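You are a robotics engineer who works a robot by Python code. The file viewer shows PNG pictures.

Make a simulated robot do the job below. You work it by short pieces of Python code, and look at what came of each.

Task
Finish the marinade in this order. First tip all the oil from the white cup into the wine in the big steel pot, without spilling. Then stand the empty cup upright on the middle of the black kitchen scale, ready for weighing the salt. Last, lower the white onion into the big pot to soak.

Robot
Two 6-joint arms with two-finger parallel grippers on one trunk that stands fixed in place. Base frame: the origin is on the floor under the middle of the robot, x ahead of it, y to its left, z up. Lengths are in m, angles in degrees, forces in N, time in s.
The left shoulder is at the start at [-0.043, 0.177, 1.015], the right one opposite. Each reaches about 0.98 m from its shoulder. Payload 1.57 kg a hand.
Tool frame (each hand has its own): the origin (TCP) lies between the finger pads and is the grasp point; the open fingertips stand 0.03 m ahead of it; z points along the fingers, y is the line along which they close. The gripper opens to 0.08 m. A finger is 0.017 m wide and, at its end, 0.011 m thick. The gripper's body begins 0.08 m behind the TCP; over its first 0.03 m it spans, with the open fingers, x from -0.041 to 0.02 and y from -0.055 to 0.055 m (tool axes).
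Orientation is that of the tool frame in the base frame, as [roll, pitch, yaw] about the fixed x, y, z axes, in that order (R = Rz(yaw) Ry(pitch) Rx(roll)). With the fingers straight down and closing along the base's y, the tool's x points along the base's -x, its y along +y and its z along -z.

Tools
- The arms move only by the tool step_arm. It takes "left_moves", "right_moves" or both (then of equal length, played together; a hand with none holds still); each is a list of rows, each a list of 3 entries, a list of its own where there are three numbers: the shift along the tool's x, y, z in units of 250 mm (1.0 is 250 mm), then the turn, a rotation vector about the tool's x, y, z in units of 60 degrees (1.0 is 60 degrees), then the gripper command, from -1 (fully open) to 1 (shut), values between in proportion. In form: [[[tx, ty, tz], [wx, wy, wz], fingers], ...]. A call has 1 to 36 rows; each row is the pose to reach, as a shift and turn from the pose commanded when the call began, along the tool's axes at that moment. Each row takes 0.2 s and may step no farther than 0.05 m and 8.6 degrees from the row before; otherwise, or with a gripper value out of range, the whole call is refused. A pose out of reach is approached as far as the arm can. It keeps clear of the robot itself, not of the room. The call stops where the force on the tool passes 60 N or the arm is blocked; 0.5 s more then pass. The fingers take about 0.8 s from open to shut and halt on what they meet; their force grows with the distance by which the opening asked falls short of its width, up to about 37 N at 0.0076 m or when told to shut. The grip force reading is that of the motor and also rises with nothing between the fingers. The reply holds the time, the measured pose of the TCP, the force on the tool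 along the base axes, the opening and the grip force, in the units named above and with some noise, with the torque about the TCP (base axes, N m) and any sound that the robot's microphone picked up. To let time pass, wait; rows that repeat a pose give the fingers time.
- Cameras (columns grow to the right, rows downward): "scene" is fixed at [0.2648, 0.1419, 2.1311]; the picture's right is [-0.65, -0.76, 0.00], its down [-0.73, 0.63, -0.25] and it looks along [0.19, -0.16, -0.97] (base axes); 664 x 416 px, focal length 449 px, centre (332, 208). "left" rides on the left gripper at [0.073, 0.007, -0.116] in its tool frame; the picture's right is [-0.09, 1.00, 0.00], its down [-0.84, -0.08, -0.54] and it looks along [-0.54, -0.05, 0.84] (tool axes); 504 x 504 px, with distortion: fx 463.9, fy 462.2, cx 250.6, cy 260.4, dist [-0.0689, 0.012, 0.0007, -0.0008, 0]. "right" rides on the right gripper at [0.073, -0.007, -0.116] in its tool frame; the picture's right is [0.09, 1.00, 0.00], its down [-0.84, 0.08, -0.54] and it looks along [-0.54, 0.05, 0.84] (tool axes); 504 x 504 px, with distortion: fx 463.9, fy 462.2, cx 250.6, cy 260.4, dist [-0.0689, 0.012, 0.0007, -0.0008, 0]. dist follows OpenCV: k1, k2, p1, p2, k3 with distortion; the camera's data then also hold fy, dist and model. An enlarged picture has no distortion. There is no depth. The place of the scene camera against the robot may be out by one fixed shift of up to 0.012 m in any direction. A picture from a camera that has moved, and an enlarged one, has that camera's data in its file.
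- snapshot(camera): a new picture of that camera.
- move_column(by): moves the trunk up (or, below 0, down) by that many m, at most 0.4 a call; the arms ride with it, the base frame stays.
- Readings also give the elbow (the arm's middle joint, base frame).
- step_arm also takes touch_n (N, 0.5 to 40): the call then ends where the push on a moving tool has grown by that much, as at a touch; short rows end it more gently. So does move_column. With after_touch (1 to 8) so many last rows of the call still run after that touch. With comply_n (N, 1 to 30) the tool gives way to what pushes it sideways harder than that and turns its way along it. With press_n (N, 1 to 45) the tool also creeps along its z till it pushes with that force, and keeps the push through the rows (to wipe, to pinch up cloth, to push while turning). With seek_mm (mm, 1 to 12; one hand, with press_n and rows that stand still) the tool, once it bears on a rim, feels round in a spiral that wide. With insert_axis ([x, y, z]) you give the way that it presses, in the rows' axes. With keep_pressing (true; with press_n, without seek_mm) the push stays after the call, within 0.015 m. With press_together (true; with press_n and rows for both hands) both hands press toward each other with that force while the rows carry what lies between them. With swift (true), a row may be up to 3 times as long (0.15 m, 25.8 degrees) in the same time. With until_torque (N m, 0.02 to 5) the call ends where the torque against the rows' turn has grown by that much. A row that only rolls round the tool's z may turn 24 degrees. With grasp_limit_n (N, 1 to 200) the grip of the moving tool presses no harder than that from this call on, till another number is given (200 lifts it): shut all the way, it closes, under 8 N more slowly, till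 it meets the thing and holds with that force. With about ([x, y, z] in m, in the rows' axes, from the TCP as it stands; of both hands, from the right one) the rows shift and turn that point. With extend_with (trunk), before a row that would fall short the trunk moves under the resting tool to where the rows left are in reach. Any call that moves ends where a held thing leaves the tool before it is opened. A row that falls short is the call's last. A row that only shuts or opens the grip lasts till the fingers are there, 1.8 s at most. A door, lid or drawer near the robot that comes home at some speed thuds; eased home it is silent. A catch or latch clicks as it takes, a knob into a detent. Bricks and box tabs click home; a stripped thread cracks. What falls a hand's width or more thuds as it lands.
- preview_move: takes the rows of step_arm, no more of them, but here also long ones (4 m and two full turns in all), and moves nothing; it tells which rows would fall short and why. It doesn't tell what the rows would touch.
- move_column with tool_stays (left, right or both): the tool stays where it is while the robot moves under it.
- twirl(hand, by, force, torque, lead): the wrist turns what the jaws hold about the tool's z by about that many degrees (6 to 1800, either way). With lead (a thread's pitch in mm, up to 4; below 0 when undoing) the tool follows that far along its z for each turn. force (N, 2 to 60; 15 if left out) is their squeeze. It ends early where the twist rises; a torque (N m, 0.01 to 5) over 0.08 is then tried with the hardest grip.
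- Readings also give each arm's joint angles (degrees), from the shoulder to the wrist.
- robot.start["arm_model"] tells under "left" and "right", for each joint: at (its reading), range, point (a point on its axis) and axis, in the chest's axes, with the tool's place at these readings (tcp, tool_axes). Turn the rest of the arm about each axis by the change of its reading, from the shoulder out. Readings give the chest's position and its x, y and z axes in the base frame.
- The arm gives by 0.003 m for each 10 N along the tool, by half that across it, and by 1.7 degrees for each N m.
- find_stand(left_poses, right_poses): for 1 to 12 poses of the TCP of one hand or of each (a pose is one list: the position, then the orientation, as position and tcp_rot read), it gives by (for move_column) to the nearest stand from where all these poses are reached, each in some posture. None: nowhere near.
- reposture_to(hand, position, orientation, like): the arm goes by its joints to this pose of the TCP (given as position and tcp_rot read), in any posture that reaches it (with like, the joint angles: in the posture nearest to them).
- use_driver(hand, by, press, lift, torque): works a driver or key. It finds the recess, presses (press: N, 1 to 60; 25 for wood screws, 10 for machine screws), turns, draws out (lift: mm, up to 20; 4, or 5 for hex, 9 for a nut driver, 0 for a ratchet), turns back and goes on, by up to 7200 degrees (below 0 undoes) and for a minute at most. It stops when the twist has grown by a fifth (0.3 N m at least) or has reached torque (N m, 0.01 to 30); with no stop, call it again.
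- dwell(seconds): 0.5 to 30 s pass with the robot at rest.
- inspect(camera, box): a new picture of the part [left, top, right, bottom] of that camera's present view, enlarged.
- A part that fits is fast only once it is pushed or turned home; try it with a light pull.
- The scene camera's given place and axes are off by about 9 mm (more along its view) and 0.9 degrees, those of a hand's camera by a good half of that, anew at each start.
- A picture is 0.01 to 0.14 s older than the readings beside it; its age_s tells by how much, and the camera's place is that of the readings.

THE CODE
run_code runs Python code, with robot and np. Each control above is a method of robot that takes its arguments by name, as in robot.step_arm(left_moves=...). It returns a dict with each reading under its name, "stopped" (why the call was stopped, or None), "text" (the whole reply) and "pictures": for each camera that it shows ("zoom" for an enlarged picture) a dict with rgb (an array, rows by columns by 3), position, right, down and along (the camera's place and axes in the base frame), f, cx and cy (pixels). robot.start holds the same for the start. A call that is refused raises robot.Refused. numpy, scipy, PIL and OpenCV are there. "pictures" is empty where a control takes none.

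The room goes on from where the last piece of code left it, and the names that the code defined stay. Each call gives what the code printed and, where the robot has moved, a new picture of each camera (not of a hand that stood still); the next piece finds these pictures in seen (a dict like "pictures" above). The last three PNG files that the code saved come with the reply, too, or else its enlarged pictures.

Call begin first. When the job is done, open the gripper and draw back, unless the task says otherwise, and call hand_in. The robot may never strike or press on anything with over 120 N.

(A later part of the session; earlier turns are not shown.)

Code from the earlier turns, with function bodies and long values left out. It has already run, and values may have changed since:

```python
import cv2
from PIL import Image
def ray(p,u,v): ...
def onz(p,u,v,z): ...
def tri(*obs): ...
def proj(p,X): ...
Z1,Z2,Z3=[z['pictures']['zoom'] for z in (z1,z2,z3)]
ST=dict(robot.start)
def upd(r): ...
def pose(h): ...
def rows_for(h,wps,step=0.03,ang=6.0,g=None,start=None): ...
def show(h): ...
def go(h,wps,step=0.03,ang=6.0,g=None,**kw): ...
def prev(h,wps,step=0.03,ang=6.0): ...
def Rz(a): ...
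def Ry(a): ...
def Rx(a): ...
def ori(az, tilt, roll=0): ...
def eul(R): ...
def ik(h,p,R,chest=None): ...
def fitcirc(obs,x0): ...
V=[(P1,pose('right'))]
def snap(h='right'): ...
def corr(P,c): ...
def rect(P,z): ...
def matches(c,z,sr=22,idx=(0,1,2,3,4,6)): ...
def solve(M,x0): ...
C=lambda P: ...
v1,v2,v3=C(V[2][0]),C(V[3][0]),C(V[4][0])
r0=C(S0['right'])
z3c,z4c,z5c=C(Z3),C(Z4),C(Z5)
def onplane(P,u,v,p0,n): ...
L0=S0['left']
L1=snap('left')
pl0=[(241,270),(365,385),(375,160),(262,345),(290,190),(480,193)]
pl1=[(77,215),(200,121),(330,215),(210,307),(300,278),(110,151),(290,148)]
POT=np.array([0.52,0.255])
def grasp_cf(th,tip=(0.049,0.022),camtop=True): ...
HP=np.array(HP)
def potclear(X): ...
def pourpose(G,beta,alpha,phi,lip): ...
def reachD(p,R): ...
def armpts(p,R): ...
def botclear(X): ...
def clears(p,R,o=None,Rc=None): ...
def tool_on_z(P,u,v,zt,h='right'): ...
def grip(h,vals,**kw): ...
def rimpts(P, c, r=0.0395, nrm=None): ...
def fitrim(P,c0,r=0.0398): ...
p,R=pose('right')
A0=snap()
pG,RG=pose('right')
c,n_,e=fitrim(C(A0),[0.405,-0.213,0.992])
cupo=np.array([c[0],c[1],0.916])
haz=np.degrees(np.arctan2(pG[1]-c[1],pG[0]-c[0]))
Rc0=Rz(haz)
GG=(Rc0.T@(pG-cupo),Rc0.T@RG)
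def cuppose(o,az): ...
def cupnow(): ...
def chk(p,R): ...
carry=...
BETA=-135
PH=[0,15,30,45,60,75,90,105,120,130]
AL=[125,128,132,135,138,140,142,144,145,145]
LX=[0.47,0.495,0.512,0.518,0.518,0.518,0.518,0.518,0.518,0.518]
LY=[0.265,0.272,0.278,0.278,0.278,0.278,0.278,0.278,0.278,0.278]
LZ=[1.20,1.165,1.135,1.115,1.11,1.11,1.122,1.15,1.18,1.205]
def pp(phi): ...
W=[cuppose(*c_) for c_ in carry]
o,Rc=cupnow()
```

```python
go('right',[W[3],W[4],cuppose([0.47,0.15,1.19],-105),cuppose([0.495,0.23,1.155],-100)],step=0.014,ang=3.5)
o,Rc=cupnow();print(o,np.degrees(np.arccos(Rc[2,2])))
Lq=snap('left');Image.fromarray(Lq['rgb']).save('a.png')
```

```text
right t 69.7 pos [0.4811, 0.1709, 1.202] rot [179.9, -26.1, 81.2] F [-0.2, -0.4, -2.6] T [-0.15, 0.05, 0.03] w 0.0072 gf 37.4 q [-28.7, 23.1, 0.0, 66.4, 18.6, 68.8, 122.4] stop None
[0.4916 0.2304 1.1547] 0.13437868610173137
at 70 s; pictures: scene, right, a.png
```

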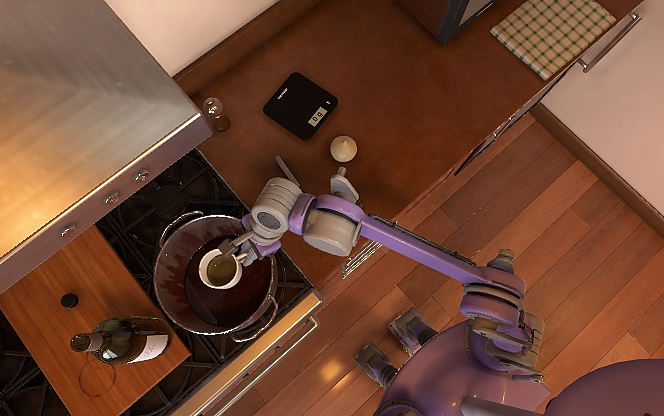

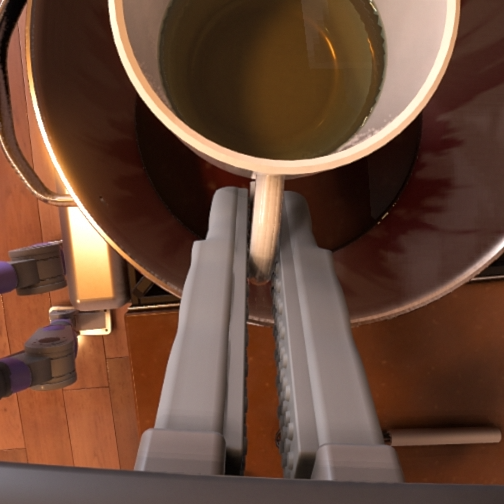

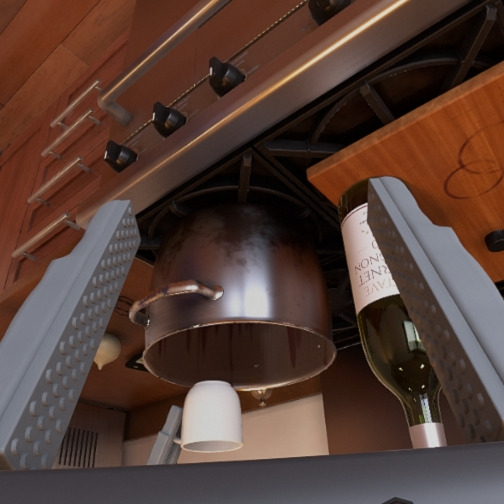

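```python
Pq=C(seen['right'])
pr=[(26,50),(38,130),(72,206),(120,262),(170,297),(260,326),(360,324),(430,303),(490,265)]
print(fitcirc([(Pq,pr),(z5c,[(66,354),(412,375)])],[0.52,0.255,1.12,0.133]))
print(fitcirc([(Pq,pr),(L0,pl0),(L1,pl1),(z5c,[(66,354),(412,375)])],[0.52,0.255,1.12,0.133]))
print([np.hypot(*(onz(Pq,*q,1.122)[:2]-POT)).round(4) for q in pr])
```

```text
(array([0.5197, 0.2549, 1.1183, 0.1333]), np.float64(0.0018562512187609646))
(array([0.5215, 0.2556, 1.1196, 0.1335]), np.float64(0.006527690939076917))
[np.float64(0.1305), np.float64(0.1315), np.float64(0.1329), np.float64(0.1335), np.float64(0.1333), np.float64(0.1318), np.float64(0.1309), np.float64(0.1319), np.float64(0.1326)]
at 70 s; pictures: none, as the robot has not moved
```

```python
def tilt(a,b,d,**kw):
    n=int(round(abs(b-a)/d));W=[pp(x)[:2] for x in np.linspace(a,b,n+1)[1:]]
    r=go('right',W,step=0.03,ang=8,**kw)
    o,Rc=cupnow();print('tilt',np.degrees(np.arccos(Rc[2,2])).round(1),'lip',o+Rc@Rz(BETA)@[0.0395,0,0.0774]);return r
go('right',[pp(0)[:2]],step=0.008,ang=3)
tilt(0,35,2.5)
upd(robot.dwell(seconds=1));show('right')
Image.fromarray(snap('left')['rgb']).save('a.png')
```

```text
right t 71.0 pos [0.4852, 0.1718, 1.1693] rot [179.9, -26.1, 81.2] F [0.3, 0.5, -3.3] T [-0.12, 0.05, 0.0] w 0.0072 gf 36.9 q [-28.5, 21.9, 0.0, 73.2, 18.6, 68.8, 122.2] stop None
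right t 74.2 pos [0.5395, 0.1901, 1.1519] rot [156.1, 0.9, 94.9] F [-0.4, -0.7, -2.5] T [-0.13, 0.01, 0.01] w 0.0072 gf 37.0 q [-38.8, 30.7, 0.0, 71.7, -19.5, 65.7, 127.9] stop None
tilt 35.5 lip [0.5129 0.2811 1.1289]
right t 75.2 pos [0.5395, 0.1897, 1.1519] rot [156.2, 0.8, 94.9] F [0.0, -0.1, -2.2] T [-0.1, 0.02, 0.0] w 0.0072 gf 37.5 q [-38.8, 30.7, 0.0, 71.7, -19.4, 65.7, 127.8] stop None
at 75 s; pictures: scene, right, a.png
```

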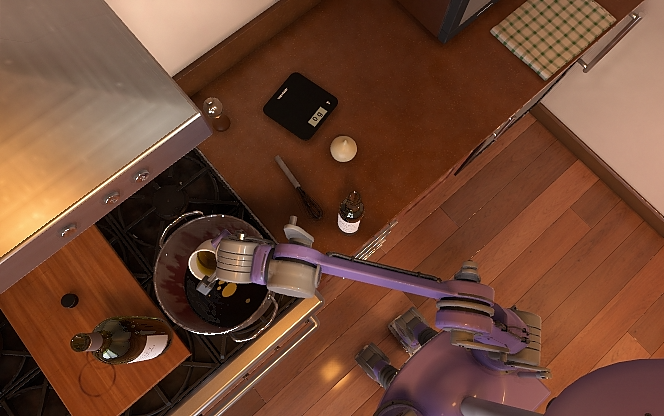

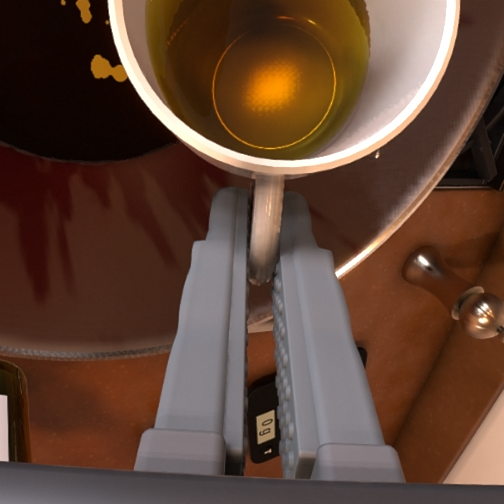

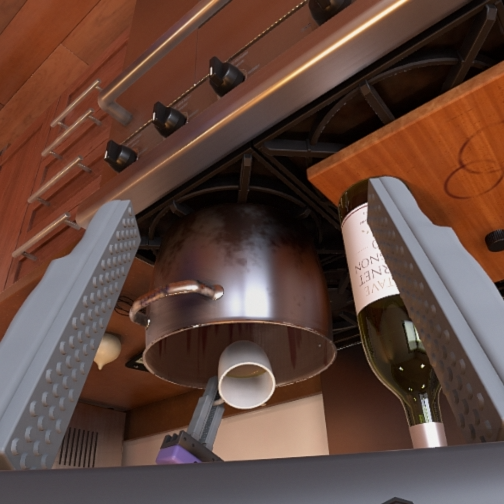

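```python
Za=robot.inspect(camera='scene',box=[130,190,330,350])['pictures']['zoom'];Image.fromarray(Za['rgb']).save('a.png')
tilt(35,65,1.0,touch_n=8)
Image.fromarray(robot.inspect(camera='left',box=[130,280,350,480])['pictures']['zoom']['rgb'][::-1,::-1]).save('b.png')
Image.fromarray(robot.inspect(camera='scene',box=[130,190,330,350])['pictures']['zoom']['rgb']).save('c.png')
```

```text
right t 81.6 pos [0.5367, 0.2028, 1.1723] rot [137.2, 23.4, 96.3] F [0.3, 0.8, -2.7] T [-0.06, 0.03, -0.01] w 0.0072 gf 37.3 q [-48.0, 28.0, 0.0, 81.0, -51.3, 68.6, 133.7] stop None
tilt 64.5 lip [0.5178 0.2762 1.1109]
at 82 s; pictures: scene, right, a.png, b.png, c.png
```

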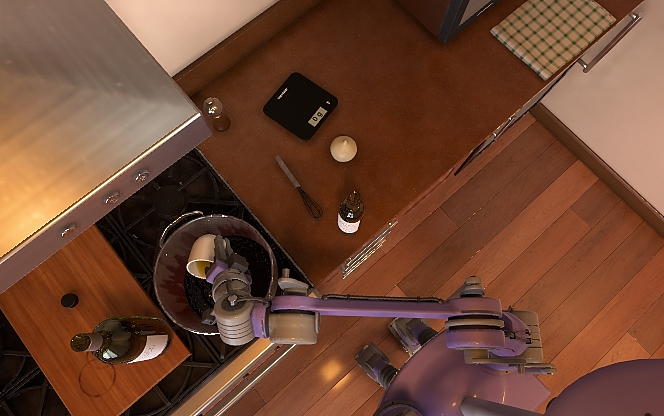

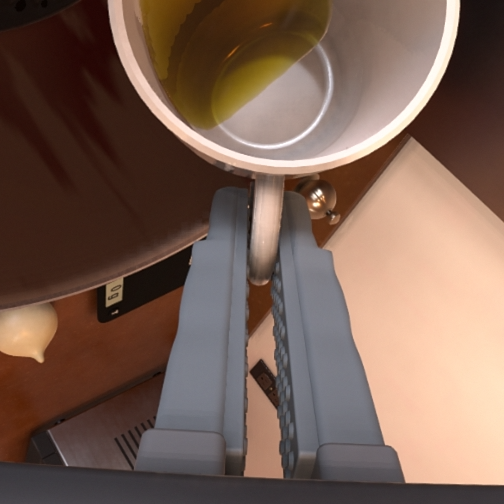

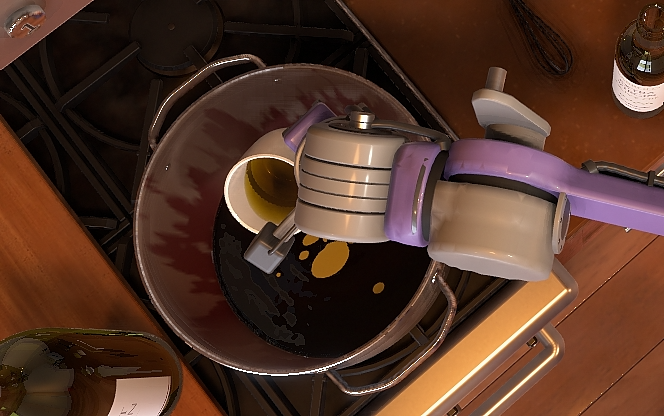

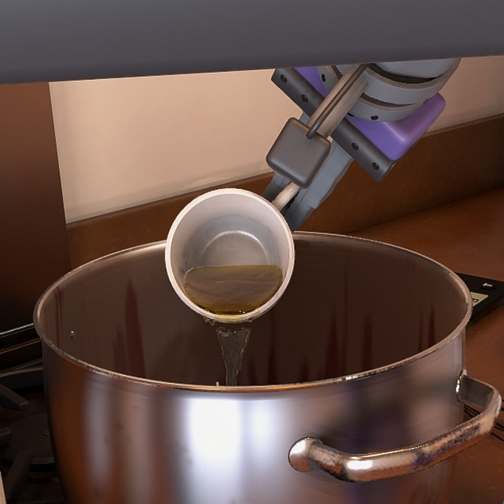

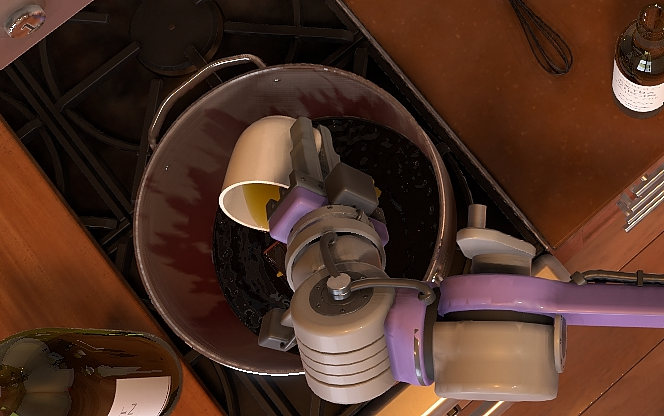

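```python
tilt(65,92,1.0,touch_n=6)
upd(robot.dwell(seconds=1.5));show('right')
Image.fromarray(robot.inspect(camera='left',box=[110,270,350,490])['pictures']['zoom']['rgb'][::-1,::-1]).save('b.png')
```

```text
right t 90.7 pos [0.5119, 0.2288, 1.2067] rot [112.0, 41.8, 86.1] F [-0.3, -0.5, -2.2] T [-0.06, 0.1, 0.0] w 0.0071 gf 37.2 q [-55.8, 27.1, 0.0, 91.9, -79.9, 74.5, 135.6] stop None
tilt 92.4 lip [0.5169 0.2791 1.1233]
right t 92.3 pos [0.5119, 0.2288, 1.2066] rot [112.0, 41.8, 86.1] F [0.0, -0.4, -1.6] T [-0.04, 0.05, 0.02] w 0.0071 gf 36.6 q [-55.8, 27.1, 0.0, 91.9, -79.9, 74.5, 135.6] stop None
at 92 s; pictures: scene, right, b.png
```

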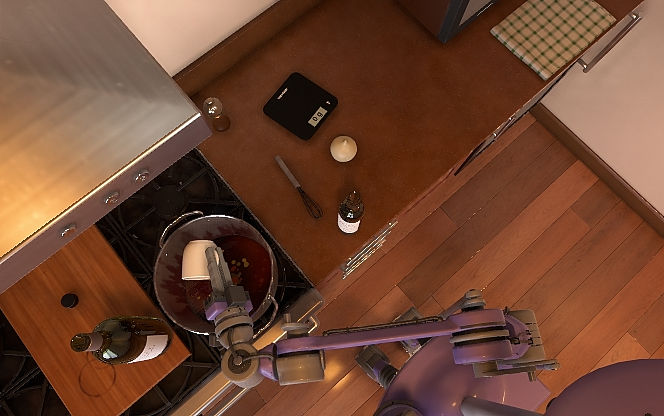

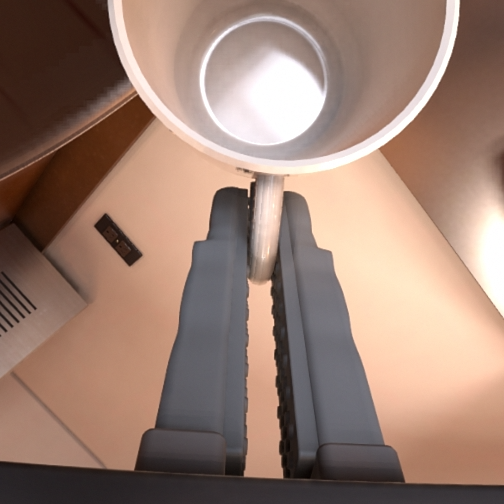

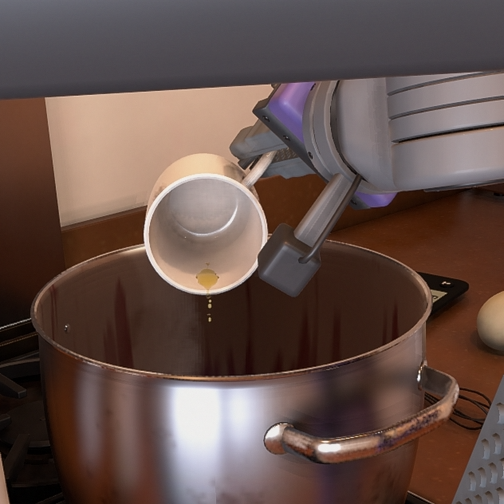

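```python
tilt(92,120,1.5,touch_n=6)
upd(robot.dwell(seconds=8));show('right')
Image.fromarray(robot.inspect(camera='left',box=[110,290,330,490])['pictures']['zoom']['rgb'][::-1,::-1]).save('b.png')
```

```text
right t 99.0 pos [0.482, 0.2516, 1.2675] rot [73.8, 51.5, 60.4] F [-0.1, -0.4, -1.9] T [-0.02, 0.11, 0.0] w 0.0071 gf 37.1 q [-59.5, 27.3, 0.0, 100.0, -107.0, 77.3, 133.4] stop None
tilt 120.0 lip [0.5188 0.2781 1.1811]
right t 107.1 pos [0.482, 0.2514, 1.2676] rot [73.8, 51.5, 60.4] F [-0.4, 0.1, -0.7] T [-0.03, 0.09, -0.03] w 0.0071 gf 36.9 q [-59.5, 27.2, 0.0, 100.0, -107.0, 77.3, 133.3] stop None
at 107 s; pictures: scene, right, b.png
```

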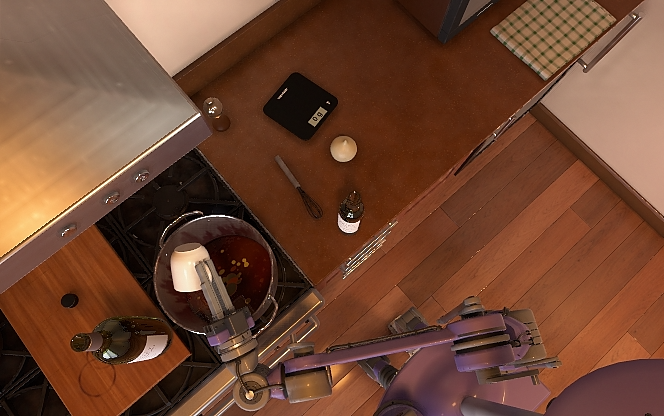

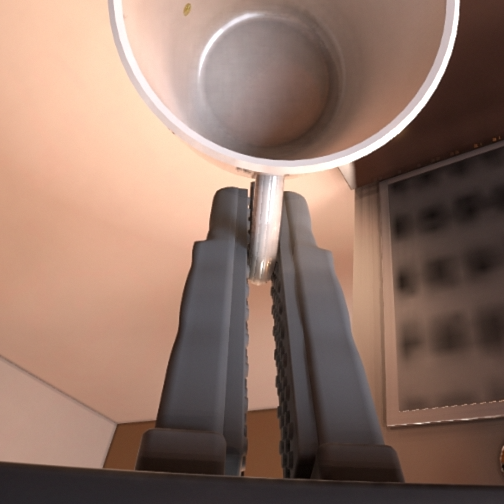

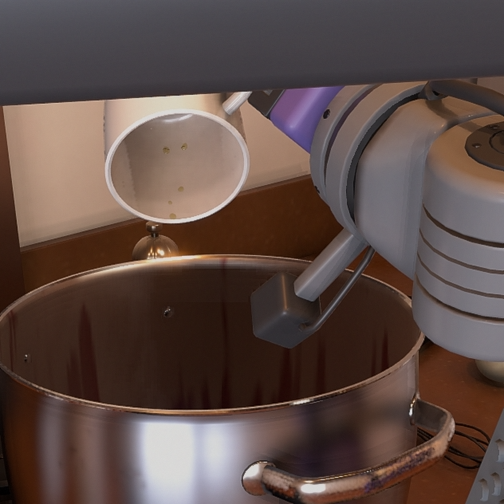

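```python
tilt(120,130,1.5,touch_n=6)
upd(robot.dwell(seconds=10))
Image.fromarray(robot.inspect(camera='left',box=[170,380,290,470])['pictures']['zoom']['rgb'][::-1,::-1]).save('a.png')
def ppb(phi):
    p,R=pp(phi)[:2];return p+[0,0,0.015*min(1,(130-phi)/20)],R
go('right',[ppb(x) for x in np.linspace(130,0,34)[1:]],step=0.03,ang=8)
go('right',[cuppose([0.495,0.23,1.18],-100)],step=0.015)
Image.fromarray(robot.inspect(camera='left',box=[150,340,290,470])['pictures']['zoom']['rgb'][::-1,::-1]).save('b.png')
```

```text
right t 109.0 pos [0.4673, 0.2595, 1.2872] rot [57.5, 51.4, 47.5] F [-0.2, -0.2, -2.0] T [-0.05, 0.11, 0.04] w 0.0071 gf 37.0 q [-59.9, 27.8, 0.0, 102.6, -116.8, 78.0, 132.0] stop None
tilt 130.1 lip [0.5163 0.2773 1.2048]
right t 126.0 pos [0.4832, 0.1725, 1.1858] rot [179.8, -26.2, 81.4] F [1.2, 0.3, -2.7] T [-0.08, 0.03, 0.01] w 0.0071 gf 37.2 q [-28.7, 22.5, 0.0, 69.9, 18.7, 68.6, 122.2] stop None
right t 127.1 pos [0.4851, 0.1705, 1.227] rot [179.8, -26.2, 81.4] F [0.2, 1.2, -2.1] T [-0.09, 0.04, 0.02] w 0.0071 gf 37.1 q [-28.6, 26.0, 0.0, 59.9, 18.6, 68.7, 122.1] stop None
at 127 s; pictures: scene, right, a.png, b.png
```

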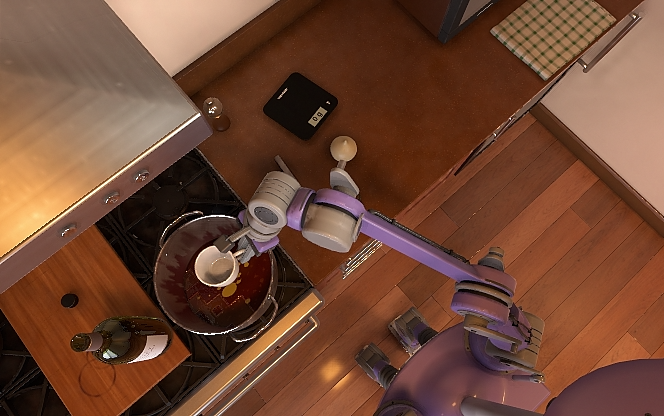

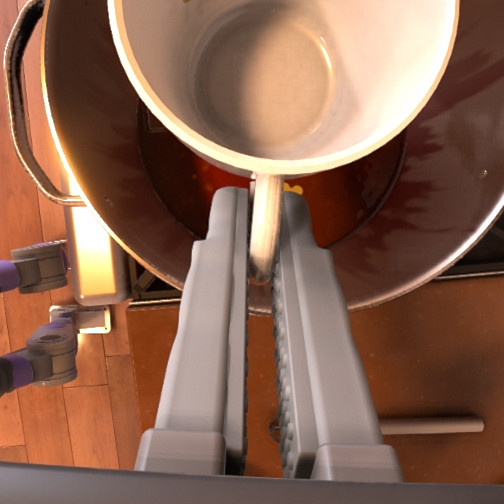

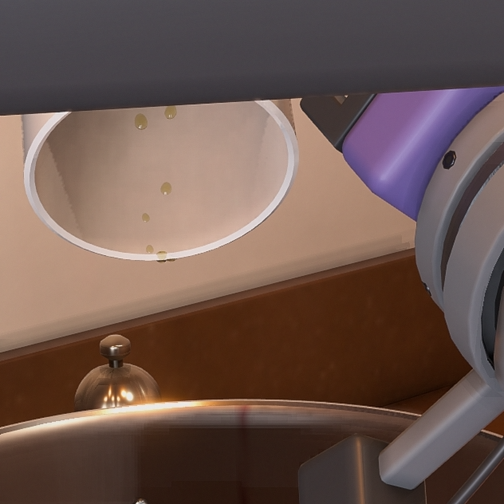

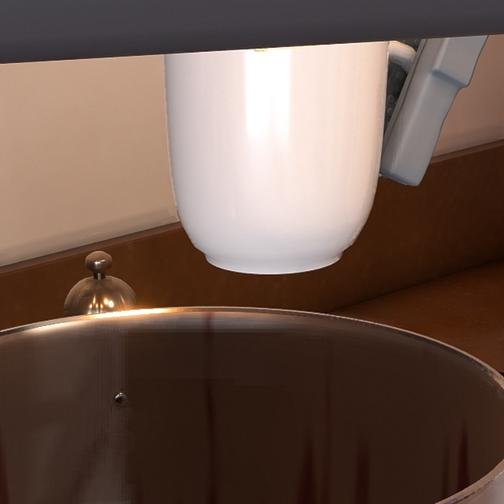

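```python
print(tri((v1,289,403),(v2,441,183)),tri((v1,291,423),(v2,469,184)),tri((v1,231,430),(v2,457,256),(v3,326,2)),tri((v1,227,410),(v3,311,36)),sep='\n')
xs2=np.arange(0.66,0.90,0.0005);ys2=np.arange(-0.34,-0.10,0.0005)
X2,Y2=np.meshgrid(xs2,ys2)
ims=[]
for P in(r0,C(V[1][0]),v1,Z1):
    uv=proj(P,np.stack([X2.ravel(),Y2.ravel(),np.full(X2.size,0.938)],1)).reshape(*X2.shape,2).astype(np.float32)
    im=cv2.remap(P['rgb'],uv[...,0],uv[...,1],cv2.INTER_CUBIC)
    m=(im[...,0]<45).astype(np.uint8);m=cv2.morphologyEx(m,cv2.MORPH_OPEN,np.ones((7,7),np.uint8))
    cn=max(cv2.findContours(m,cv2.RETR_EXTERNAL,cv2.CHAIN_APPROX_NONE)[0],key=cv2.contourArea);rc=cv2.minAreaRect(cn)
    print(0.66+rc[0][0]*0.0005,-0.34+rc[0][1]*0.0005,np.array(rc[1])*0.0005,rc[2])
    im=(255*(im/255.)**0.6).astype(np.uint8);cv2.polylines(im,[cv2.boxPoints(rc).astype(int)],True,(0,255,0));ims.append(im)
Image.fromarray(np.vstack([np.hstack(ims[:2]),np.hstack(ims[2:])])).save('o.png')
```

```text
(array([ 0.7097, -0.1918,  0.9365]), [0.0, 0.0])
(array([ 0.7302, -0.1871,  0.9403]), [0.0008, 0.0008])
(array([ 0.7461, -0.2458,  0.9379]), [0.0003, 0.0005, 0.0006])
(array([ 0.7228, -0.2511,  0.9365]), [0.0002, 0.0002])
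0.7781420211791993 -0.20509771728515627 [0.176  0.1634] 13.025840759277344
0.77975 -0.22025 [0.2395 0.2395] 90.0
0.759117172241211 -0.2121675262451172 [0.1311 0.164 ] 11.94417667388916
0.7954346923828125 -0.19117735290527346 [0.1718 0.1667] 13.34283447265625
at 127 s; pictures: o.png
```

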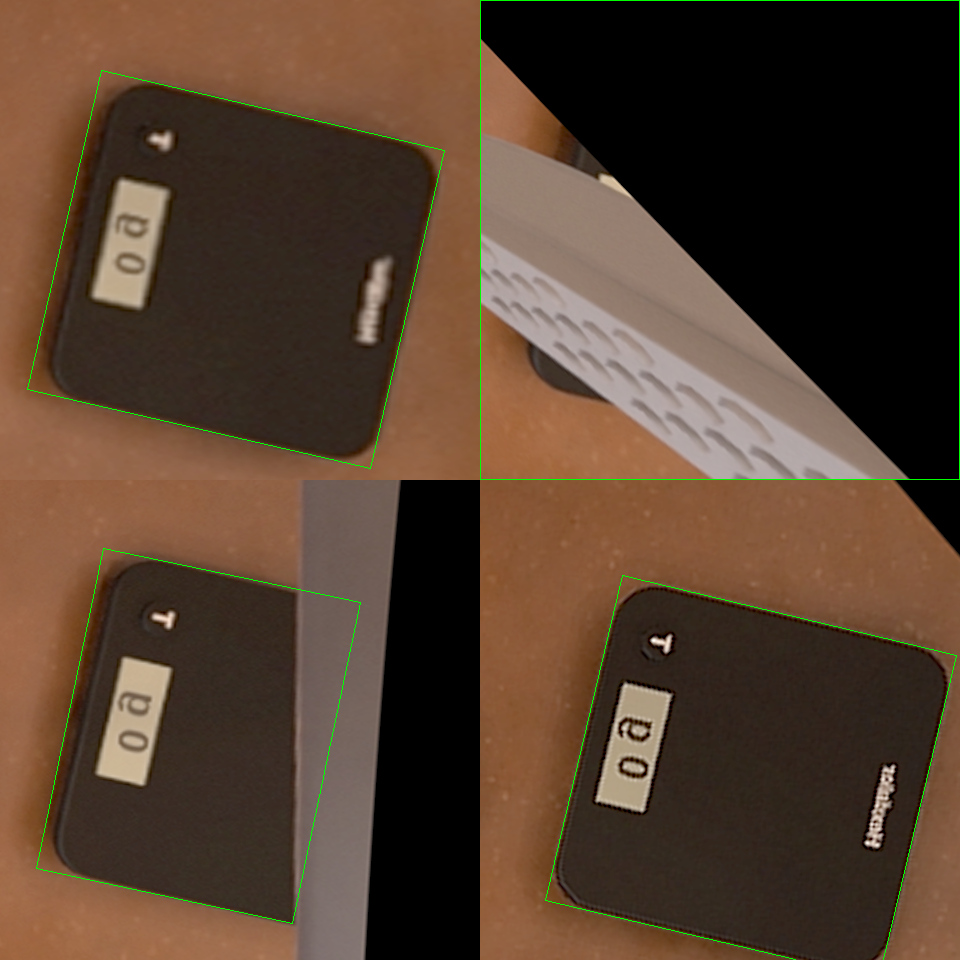

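```python
SCL=np.array([0.7845,-0.2045,0.937])
path=[([0.52,0.14,1.18],-115),([0.59,0.02,1.17],-135),([0.64,-0.10,1.15],-150),([0.70,-0.19,1.09],-155),([0.76,-0.2045,1.02],-155),(SCL+[0,0,0.04],-155),(SCL,-155)]
for o,a in path:print(o,a,chk(*cuppose(o,a)))
W=[cuppose(*c_) for c_ in path]
rr=prev('right',W,step=0.04,ang=8)
if 'every row' in rr['text']:
    go('right',W[:-1],step=0.022,ang=4)
```

```text
[0.52, 0.14, 1.18] -115 (np.float64(0.6), ([-21.0, 15.0, 65.0, 17.0, 66.0, 130.0], [0.058, 0.122]))
[0.59, 0.02, 1.17] -135 (np.float64(0.595), ([-10.0, 15.0, 66.0, 16.0, 62.0, 139.0], [0.087, 0.082]))
[0.64, -0.1, 1.15] -150 (np.float64(0.595), ([0.0, 17.0, 69.0, 15.0, 61.0, 143.0], [0.205, 0.085]))
[0.7, -0.19, 1.09] -155 (np.float64(0.606), ([8.0, 28.0, 74.0, 17.0, 62.0, 140.0], [0.307, 0.15]))
[0.76, -0.2045, 1.02] -155 (np.float64(0.626), ([9.0, 41.0, 78.0, 18.0, 62.0, 140.0], [0.334, 0.114]))
[ 0.7845 -0.2045  0.977 ] -155 (np.float64(0.632), ([8.0, 47.0, 80.0, 17.0, 62.0, 140.0], [0.332, 0.1]))
[ 0.7845 -0.2045  0.937 ] -155 (np.float64(0.62), ([8.0, 47.0, 88.0, 17.0, 62.0, 140.0], [0.326, 0.096]))
every row is in reach
right t 133.5 pos [0.7289, -0.2294, 1.0244] rot [179.8, -26.2, 26.4] F [-0.7, 0.2, -1.3] T [-0.05, 0.1, -0.01] w 0.0071 gf 36.8 q [8.3, 46.6, 0.0, 80.7, 17.3, 62.1, 140.3] stop None
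at 133 s; pictures: scene, right
```

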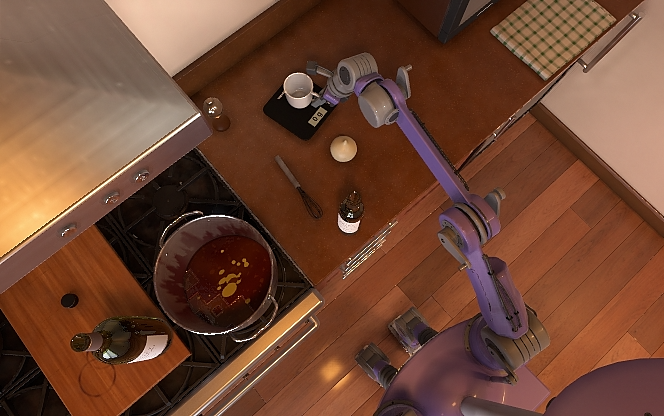

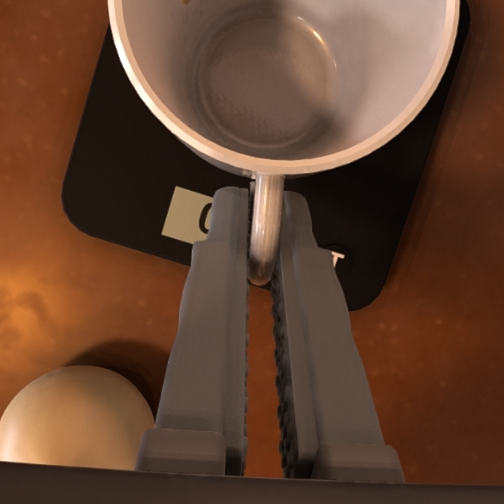

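```python
Pq=C(seen['right']);o,Rc=cupnow();print(o,np.degrees(np.arccos(Rc[2,2])))
for q in[(108,30),(85,110),(64,185),(90,235),(180,263),(385,285),(430,150),(469,25)]:
    print(q,Rz(-13)@(onz(Pq,*q,0.937)-o))
```

```text
code37:2: RuntimeWarning: invalid value encountered in arccos
  Pq=C(seen['right']);o,Rc=cupnow();print(o,np.degrees(np.arccos(Rc[2,2])))
[ 0.7837 -0.2038  0.9772] nan
(108, 30) [ 0.0128  0.0771 -0.0402]
(85, 110) [-0.026   0.0768 -0.0402]
(64, 185) [-0.0628  0.0765 -0.0402]
(90, 235) [-0.0821  0.0581 -0.0402]
(180, 263) [-0.0822  0.0129 -0.0402]
(385, 285) [-0.0625 -0.0866 -0.0402]
(430, 150) [ 0.0071 -0.0862 -0.0402]
(469, 25) [ 0.0704 -0.0853 -0.0402]
at 133 s; pictures: none, as the robot has not moved
```

```python
SCL=np.array([0.7848,-0.2080,0.937])
go('right',[cuppose(SCL+[0,0,0.012],-155)],step=0.007)
upd(robot.dwell(seconds=1));show('right')
go('right',[cuppose(SCL+[0,0,-0.006],-155)],step=0.001,touch_n=2.0)
upd(robot.dwell(seconds=1));show('right');print(cupnow()[0])
```

```text
right t 134.7 pos [0.73, -0.2344, 0.9956] rot [179.8, -26.2, 26.4] F [0.2, 0.7, -2.1] T [-0.06, 0.07, -0.02] w 0.0071 gf 37.4 q [8.6, 47.1, 0.0, 85.5, 17.4, 62.1, 140.0] stop None
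right t 135.7 pos [0.7299, -0.2345, 0.996] rot [179.8, -26.2, 26.4] F [0.1, -0.5, -1.7] T [-0.03, 0.08, 0.03] w 0.0071 gf 36.9 q [8.6, 47.1, 0.0, 85.4, 17.4, 62.1, 140.1] stop None
right t 139.8 pos [0.7303, -0.2325, 0.9813] rot [179.8, -26.2, 26.4] F [-0.5, -0.9, -1.5] T [-0.04, 0.13, -0.02] w 0.0071 gf 37.2 q [8.4, 47.2, 0.0, 87.9, 17.4, 62.1, 140.2] stop stopped in row 18 (right hand): the force on the tool changed by as much as was asked; the commanded pose now lies on the row's line, as far along as the tool got
right t 140.8 pos [0.7304, -0.2325, 0.9811] rot [179.8, -26.3, 26.3] F [-0.5, 0.6, 0.3] T [0.07, 0.02, 0.01] w 0.0071 gf 37.1 q [8.5, 47.2, 0.0, 88.1, 17.5, 62.1, 140.1] stop None
[ 0.7853 -0.2069  0.934 ]
at 141 s; pictures: scene, right
```

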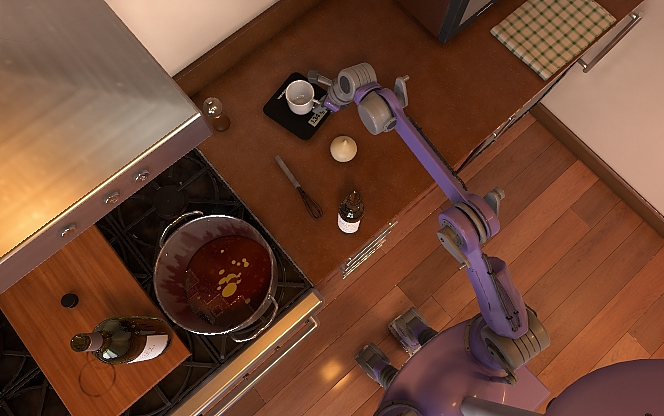

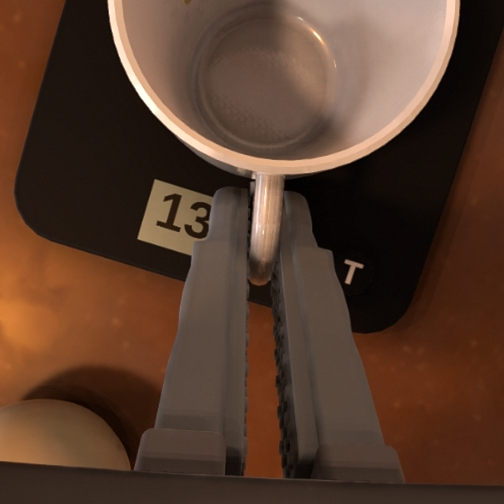

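```python
grip('right',[0.6,0.3,0.0,0.0,0.0])
upd(robot.dwell(seconds=0.8));show('right')
p,R=pose('right')
go('right',[(p-0.03*R[:,2],R)],step=0.006)
go('right',[(p-0.10*R[:,2]+[0,0,0.01],R)],step=0.015)
Image.fromarray(robot.inspect(camera='scene',box=[245,60,365,150])['pictures']['zoom']['rgb']).save('a.png')
```

```text
right t 142.8 pos [0.7304, -0.2325, 0.981] rot [179.8, -26.3, 26.3] F [0.7, -0.7, 0.1] T [-0.01, 0.0, 0.01] w 0.04 gf 0.1 q [8.5, 47.2, 0.0, 88.1, 17.6, 62.1, 140.1] stop None
right t 143.6 pos [0.7304, -0.2325, 0.981] rot [179.8, -26.3, 26.3] F [-0.2, -0.2, -0.1] T [0.0, 0.0, -0.02] w 0.04 gf 0.1 q [8.5, 47.2, 0.0, 88.1, 17.6, 62.1, 140.1] stop None
right t 145.0 pos [0.7181, -0.2388, 1.0064] rot [179.7, -26.3, 26.2] F [0.4, -0.2, 0.6] T [-0.02, 0.01, -0.01] w 0.04 gf 0.1 q [9.2, 44.1, 0.0, 86.1, 17.9, 62.3, 139.4] stop None
right t 146.6 pos [0.6912, -0.251, 1.0806] rot [179.8, -26.3, 26.2] F [0.5, -0.2, 0.4] T [0.02, 0.04, -0.02] w 0.04 gf 0.0 q [10.9, 38.3, 0.0, 77.4, 18.7, 62.8, 137.5] stop None
at 147 s; pictures: scene, right, a.png
```

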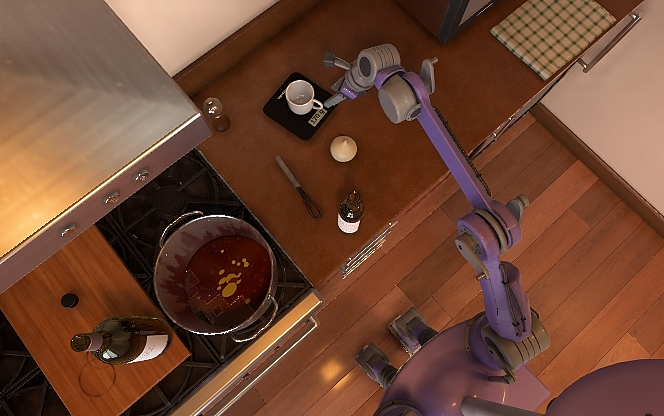

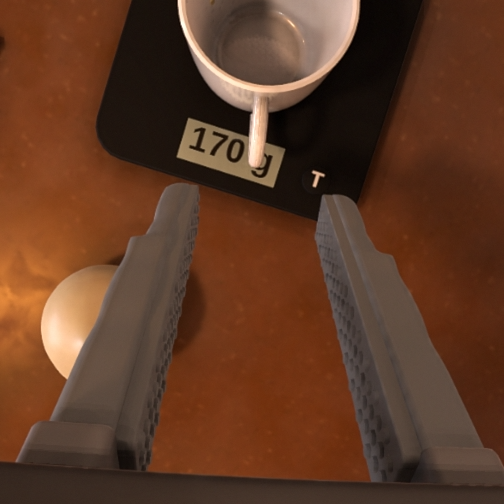

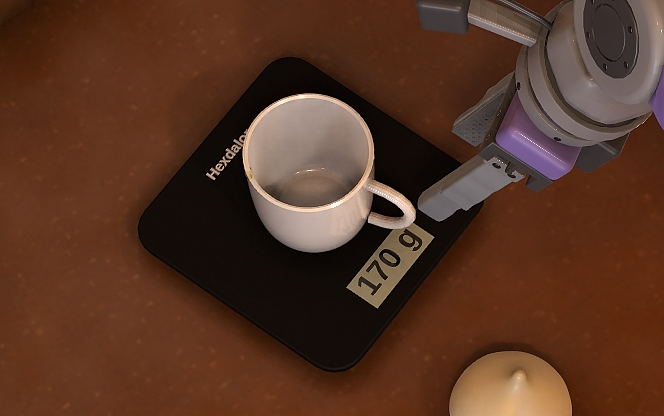

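```python
ON=np.array([0.6025,-0.2064,0.946])
go('right',[([0.60,-0.235,1.10],ori(-90,-15))],step=0.025,g=-1.0)
O1=C(snap());Image.fromarray(O1['rgb']).save('a.png')
print(ik('right',[0.58,-0.21,1.06],ori(0,0))[0])
go('right',[([0.585,-0.2064,1.06],ori(0,0))],step=0.025)
O2=C(snap())
```

```text
right t 149.1 pos [0.5975, -0.2354, 1.1012] rot [-179.9, -14.8, 90.0] F [0.4, 0.5, 0.7] T [-0.02, 0.0, -0.01] w 0.0797 gf 0.2 q [10.9, 38.5, 0.0, 70.8, 16.0, 86.4, 77.7] stop None
[ 3. 31. 82.  0. 83. -3.]
right t 152.9 pos [0.5865, -0.2062, 1.0588] rot [179.9, 0.0, 179.8] F [1.1, 0.4, 0.2] T [-0.04, 0.03, 0.0] w 0.0797 gf 0.0 q [2.9, 32.0, 0.0, 81.5, 0.4, 83.1, -2.9] stop None
at 153 s; pictures: scene, right, a.png
```

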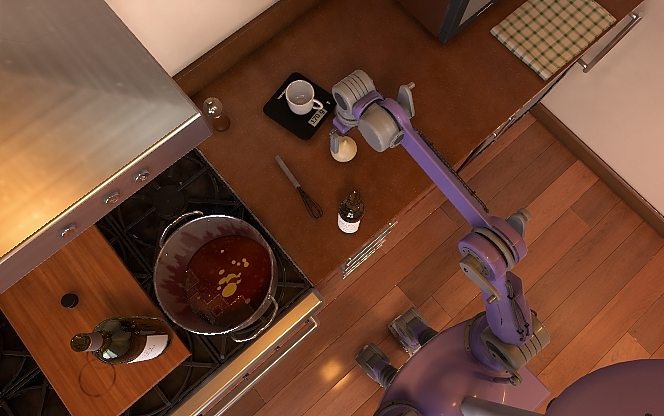

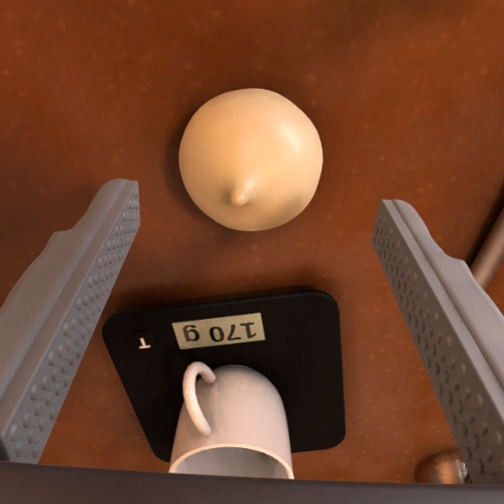

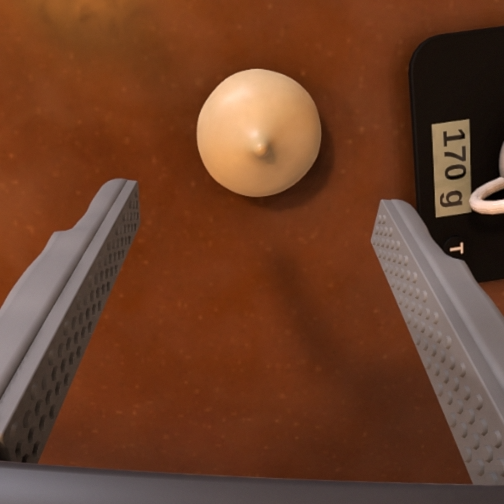

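```python
def outline(P):
    im=P['rgb'].astype(float);m=((im[...,2]>45)&(im[...,1]>85)&(im[...,0]>1.5*im[...,2])).astype(np.uint8)
    u,v=proj(P,ON)[0];n,lab=cv2.connectedComponents(cv2.morphologyEx(m,cv2.MORPH_OPEN,np.ones((3,3),np.uint8)))
    m=(lab==lab[int(v),int(u)]).astype(np.uint8)
    return cv2.convexHull(max(cv2.findContours(m,cv2.RETR_EXTERNAL,cv2.CHAIN_APPROX_NONE)[0],key=len))[:,0].astype(float)
obs=[];vis=[]
for P in(O1,O2,v2,v1):
    h=outline(P);(cu,cv_),rr=cv2.minEnclosingCircle(h.astype(np.float32));obs.append((P,cu,cv_))
    im=P['rgb'].copy();cv2.polylines(im,[h.astype(int)],True,(0,255,0));vis.append(im[int(cv_)-85:int(cv_)+85,int(cu)-85:int(cu)+85])
print(tri(*obs))
for P in(O1,O2):
    X=np.array([onz(P,*q,0.946) for q in outline(P)])[:,:2]
    print([(a,round(np.ptp(X@[np.cos(np.radians(a)),np.sin(np.radians(a))]),4)) for a in range(0,180,20)],(X.max(0)+X.min(0))/2)
Image.fromarray(np.hstack(vis)).resize((1360,340)).save('o.png')
for az in(0,-45,-90):
  for p_,tl in(([0.45,0.10,1.22],20),([0.485,0.225,1.19],20),([0.50,0.24,1.10],12),([0.51,0.25,0.985],8)):
    R=Rz(38)@Ry(-tl)@Rz(-38)@ori(az,0);p_=np.array(p_);print(az,p_,round(reachD(p_,R),3),ik('right',p_,R)[0],np.round(clears(p_,R),3))
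```

```text
(array([ 0.6011, -0.2062,  0.945 ]), [0.0005, 0.0024, 0.0006, 0.0019])
[(0, np.float64(0.0745)), (20, np.float64(0.0744)), (40, np.float64(0.0754)), (60, np.float64(0.0751)), (80, np.float64(0.0747)), (100, np.float64(0.0746)), (120, np.float64(0.0743)), (140, np.float64(0.0735)), (160, np.float64(0.0744))] [ 0.6019 -0.2077]
[(0, np.float64(0.0779)), (20, np.float64(0.0774)), (40, np.float64(0.0775)), (60, np.float64(0.0764)), (80, np.float64(0.0745)), (100, np.float64(0.0742)), (120, np.float64(0.0751)), (140, np.float64(0.0752)), (160, np.float64(0.0772))] [ 0.6014 -0.2058]
0 [0.45 0.1  1.22] 0.576 [-31.   9.  67.  -1.  64.  31.] [0.102 0.126]
0 [0.485 0.225 1.19 ] 0.626 [-40.  28.  65.  -5.  65.  41.] [0.084 0.196]
0 [0.5  0.24 1.1 ] 0.622 [-40.  36.  75.  -5.  73.  40.] [0.057 0.159]
0 [0.51  0.25  0.985] 0.602 [-39.  42.  91.  -5.  77.  39.] [0.    0.137]
-45 [0.45 0.1  1.22] 0.576 [-31.   9.  67.  -1.  64.  76.] [0.105 0.116]
-45 [0.485 0.225 1.19 ] 0.626 [-40.  28.  65.  -5.  65.  86.] [0.085 0.195]
-45 [0.5  0.24 1.1 ] 0.622 [-40.  36.  75.  -5.  73.  85.] [0.056 0.16 ]
-45 [0.51  0.25  0.985] 0.602 [-39.  42.  91.  -5.  77.  84.] [0.012 0.137]
-90 [0.45 0.1  1.22] 0.576 [-31.   9.  67.  -1.  64. 121.] [0.101 0.139]
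-90 [0.485 0.225 1.19 ] 0.626 [-40.  28.  65.  -5.  65. 131.] [0.081 0.176]
-90 [0.5  0.24 1.1 ] 0.622 [-40.  36.  75.  -5.  73. 130.] [0.049 0.12 ]
-90 [0.51  0.25  0.985] 0.602 [-39.  42.  91.  -5.  77. 129.] [0.032 0.103]
at 153 s; pictures: o.png
```

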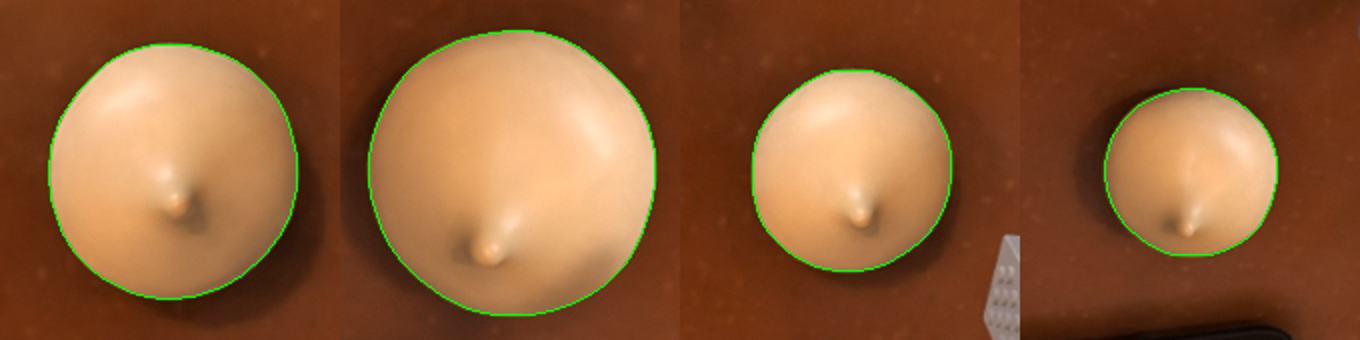

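```python
R=ori(0,0)
go('right',[([0.6015,-0.2073,1.03],R),([0.6015,-0.2073,0.995],R)],step=0.007,touch_n=3)
O3=C(snap());h=outline(O3);X=np.array([onz(O3,*q,0.946) for q in h]);p,Rn=pose('right');Xt=(X-p)@Rn
print(Xt.min(0),Xt.max(0))
print(tool_on_z(O3,139,182,0.03),tool_on_z(O3,381,201,0.03),tool_on_z(O3,140,215,0.03),tool_on_z(O3,372,238,0.03))
```

```text
right t 156.0 pos [0.602, -0.2073, 0.9956] rot [179.9, 0.0, -179.6] F [1.0, -0.1, -0.3] T [0.0, -0.02, -0.02] w 0.0797 gf 0.1 q [2.9, 35.7, 0.0, 90.3, 0.4, 83.2, -3.3] stop None
[-0.0418 -0.0353  0.0495] [0.038  0.0395 0.0497]
[ 0.0062 -0.0401  0.03  ] [0.006  0.0437 0.03  ] [-0.0064 -0.0403  0.03  ] [-0.0088  0.0437  0.03  ]
at 156 s; pictures: scene, right
```

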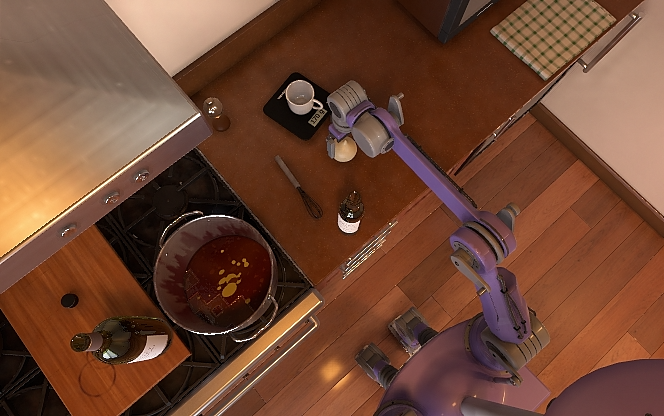

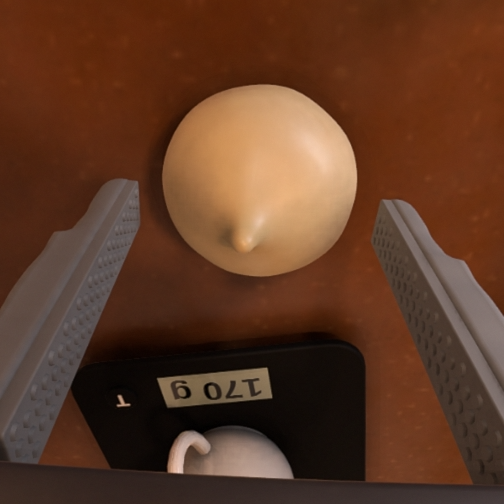

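```python
go('right',[([0.602,-0.2073,0.962],R)],step=0.003,touch_n=3)
Image.fromarray(snap()['rgb']).save('a.png')
if ST['right_position'][2]<0.966:
    grip('right',[1,1,1,1,1,1],grasp_limit_n=18)
    upd(robot.dwell(seconds=1.5));show('right')
```

```text
right t 158.7 pos [0.6012, -0.2077, 0.9623] rot [179.8, 0.0, 179.9] F [0.1, 0.5, 0.0] T [-0.01, -0.02, -0.02] w 0.0797 gf 0.0 q [2.9, 36.9, 0.0, 95.7, 0.4, 83.2, -2.8] stop None
right t 160.7 pos [0.6012, -0.2076, 0.9623] rot [179.8, 0.0, 179.9] F [0.4, -0.2, 0.8] T [0.0, -0.02, -0.01] w 0.073 gf 17.5 q [2.9, 36.9, 0.0, 95.7, 0.4, 83.2, -2.8] stop None
right t 162.2 pos [0.6012, -0.2076, 0.9623] rot [179.8, 0.0, 179.9] F [0.2, 0.0, -0.2] T [0.02, -0.02, 0.03] w 0.073 gf 18.0 q [2.9, 36.9, 0.0, 95.7, 0.4, 83.2, -2.8] stop None
at 162 s; pictures: scene, right, a.png
```

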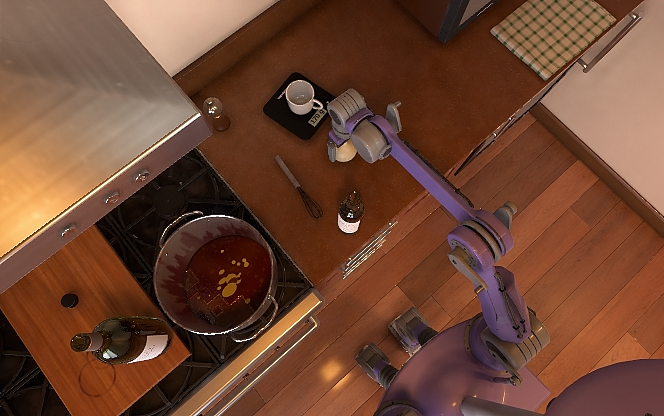

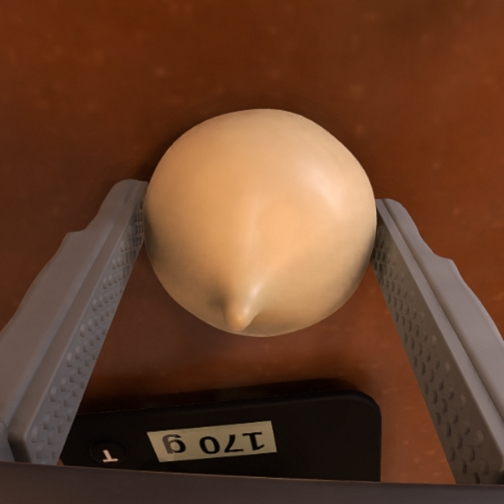

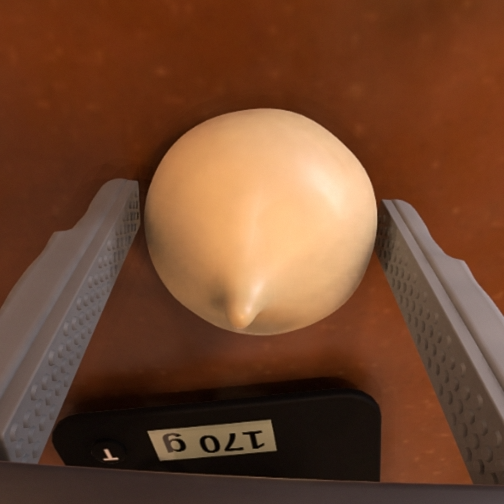

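```python
p,Rn=pose('right')
go('right',[(p+[0,0,0.03],R)],step=0.006)
upd(robot.dwell(seconds=1.5));show('right')
def Rl_(az,tl,d=38):return Rz(d)@Ry(-tl)@Rz(-d)@ori(az,0)
best=[]
for az in(-60,-75,-90,-105,-120):
  for tl in(0,4,8,12):
    for dx in(-0.03,-0.02,-0.01,0,0.01):
      for dy in(-0.03,-0.02,-0.01,0,0.01):
        p_=np.array([0.52+dx,0.255+dy,0.975]);R_=Rl_(az,tl)
        best.append((round(potclear(HP@R_.T+p_),3),round(potclear(armpts(p_,R_))-0.045,3),az,tl,dx,dy))
best.sort(key=lambda b:-min(b[0],b[1]+0.01)-0.2*b[0]);print(*best[:8],sep='\n')
```

```text
right t 163.7 pos [0.6028, -0.2081, 0.9924] rot [179.8, 0.0, 179.9] F [-0.2, 0.1, -1.7] T [0.02, 0.0, 0.03] w 0.073 gf 18.0 q [2.9, 36.0, 0.0, 90.8, 0.4, 83.2, -2.8] stop None
right t 165.2 pos [0.6028, -0.208, 0.9921] rot [179.8, 0.0, 179.9] F [-0.4, 0.6, -1.7] T [-0.02, -0.01, -0.03] w 0.073 gf 17.7 q [2.9, 36.0, 0.0, 90.8, 0.4, 83.2, -2.8] stop None
(np.float64(0.048), np.float64(0.04), -90, 0, 0, -0.02)
(np.float64(0.045), np.float64(0.04), -60, 0, 0.01, -0.02)
(np.float64(0.045), np.float64(0.04), -75, 0, 0, -0.02)
(np.float64(0.045), np.float64(0.04), -105, 0, 0, -0.02)
(np.float64(0.045), np.float64(0.038), -120, 0, -0.01, -0.02)
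(np.float64(0.044), np.float64(0.039), -90, 4, 0.01, -0.01)
(np.float64(0.044), np.float64(0.035), -105, 8, 0.01, -0.01)
(np.float64(0.044), np.float64(0.038), -120, 4, 0, -0.01)
at 165 s; pictures: scene, right
```

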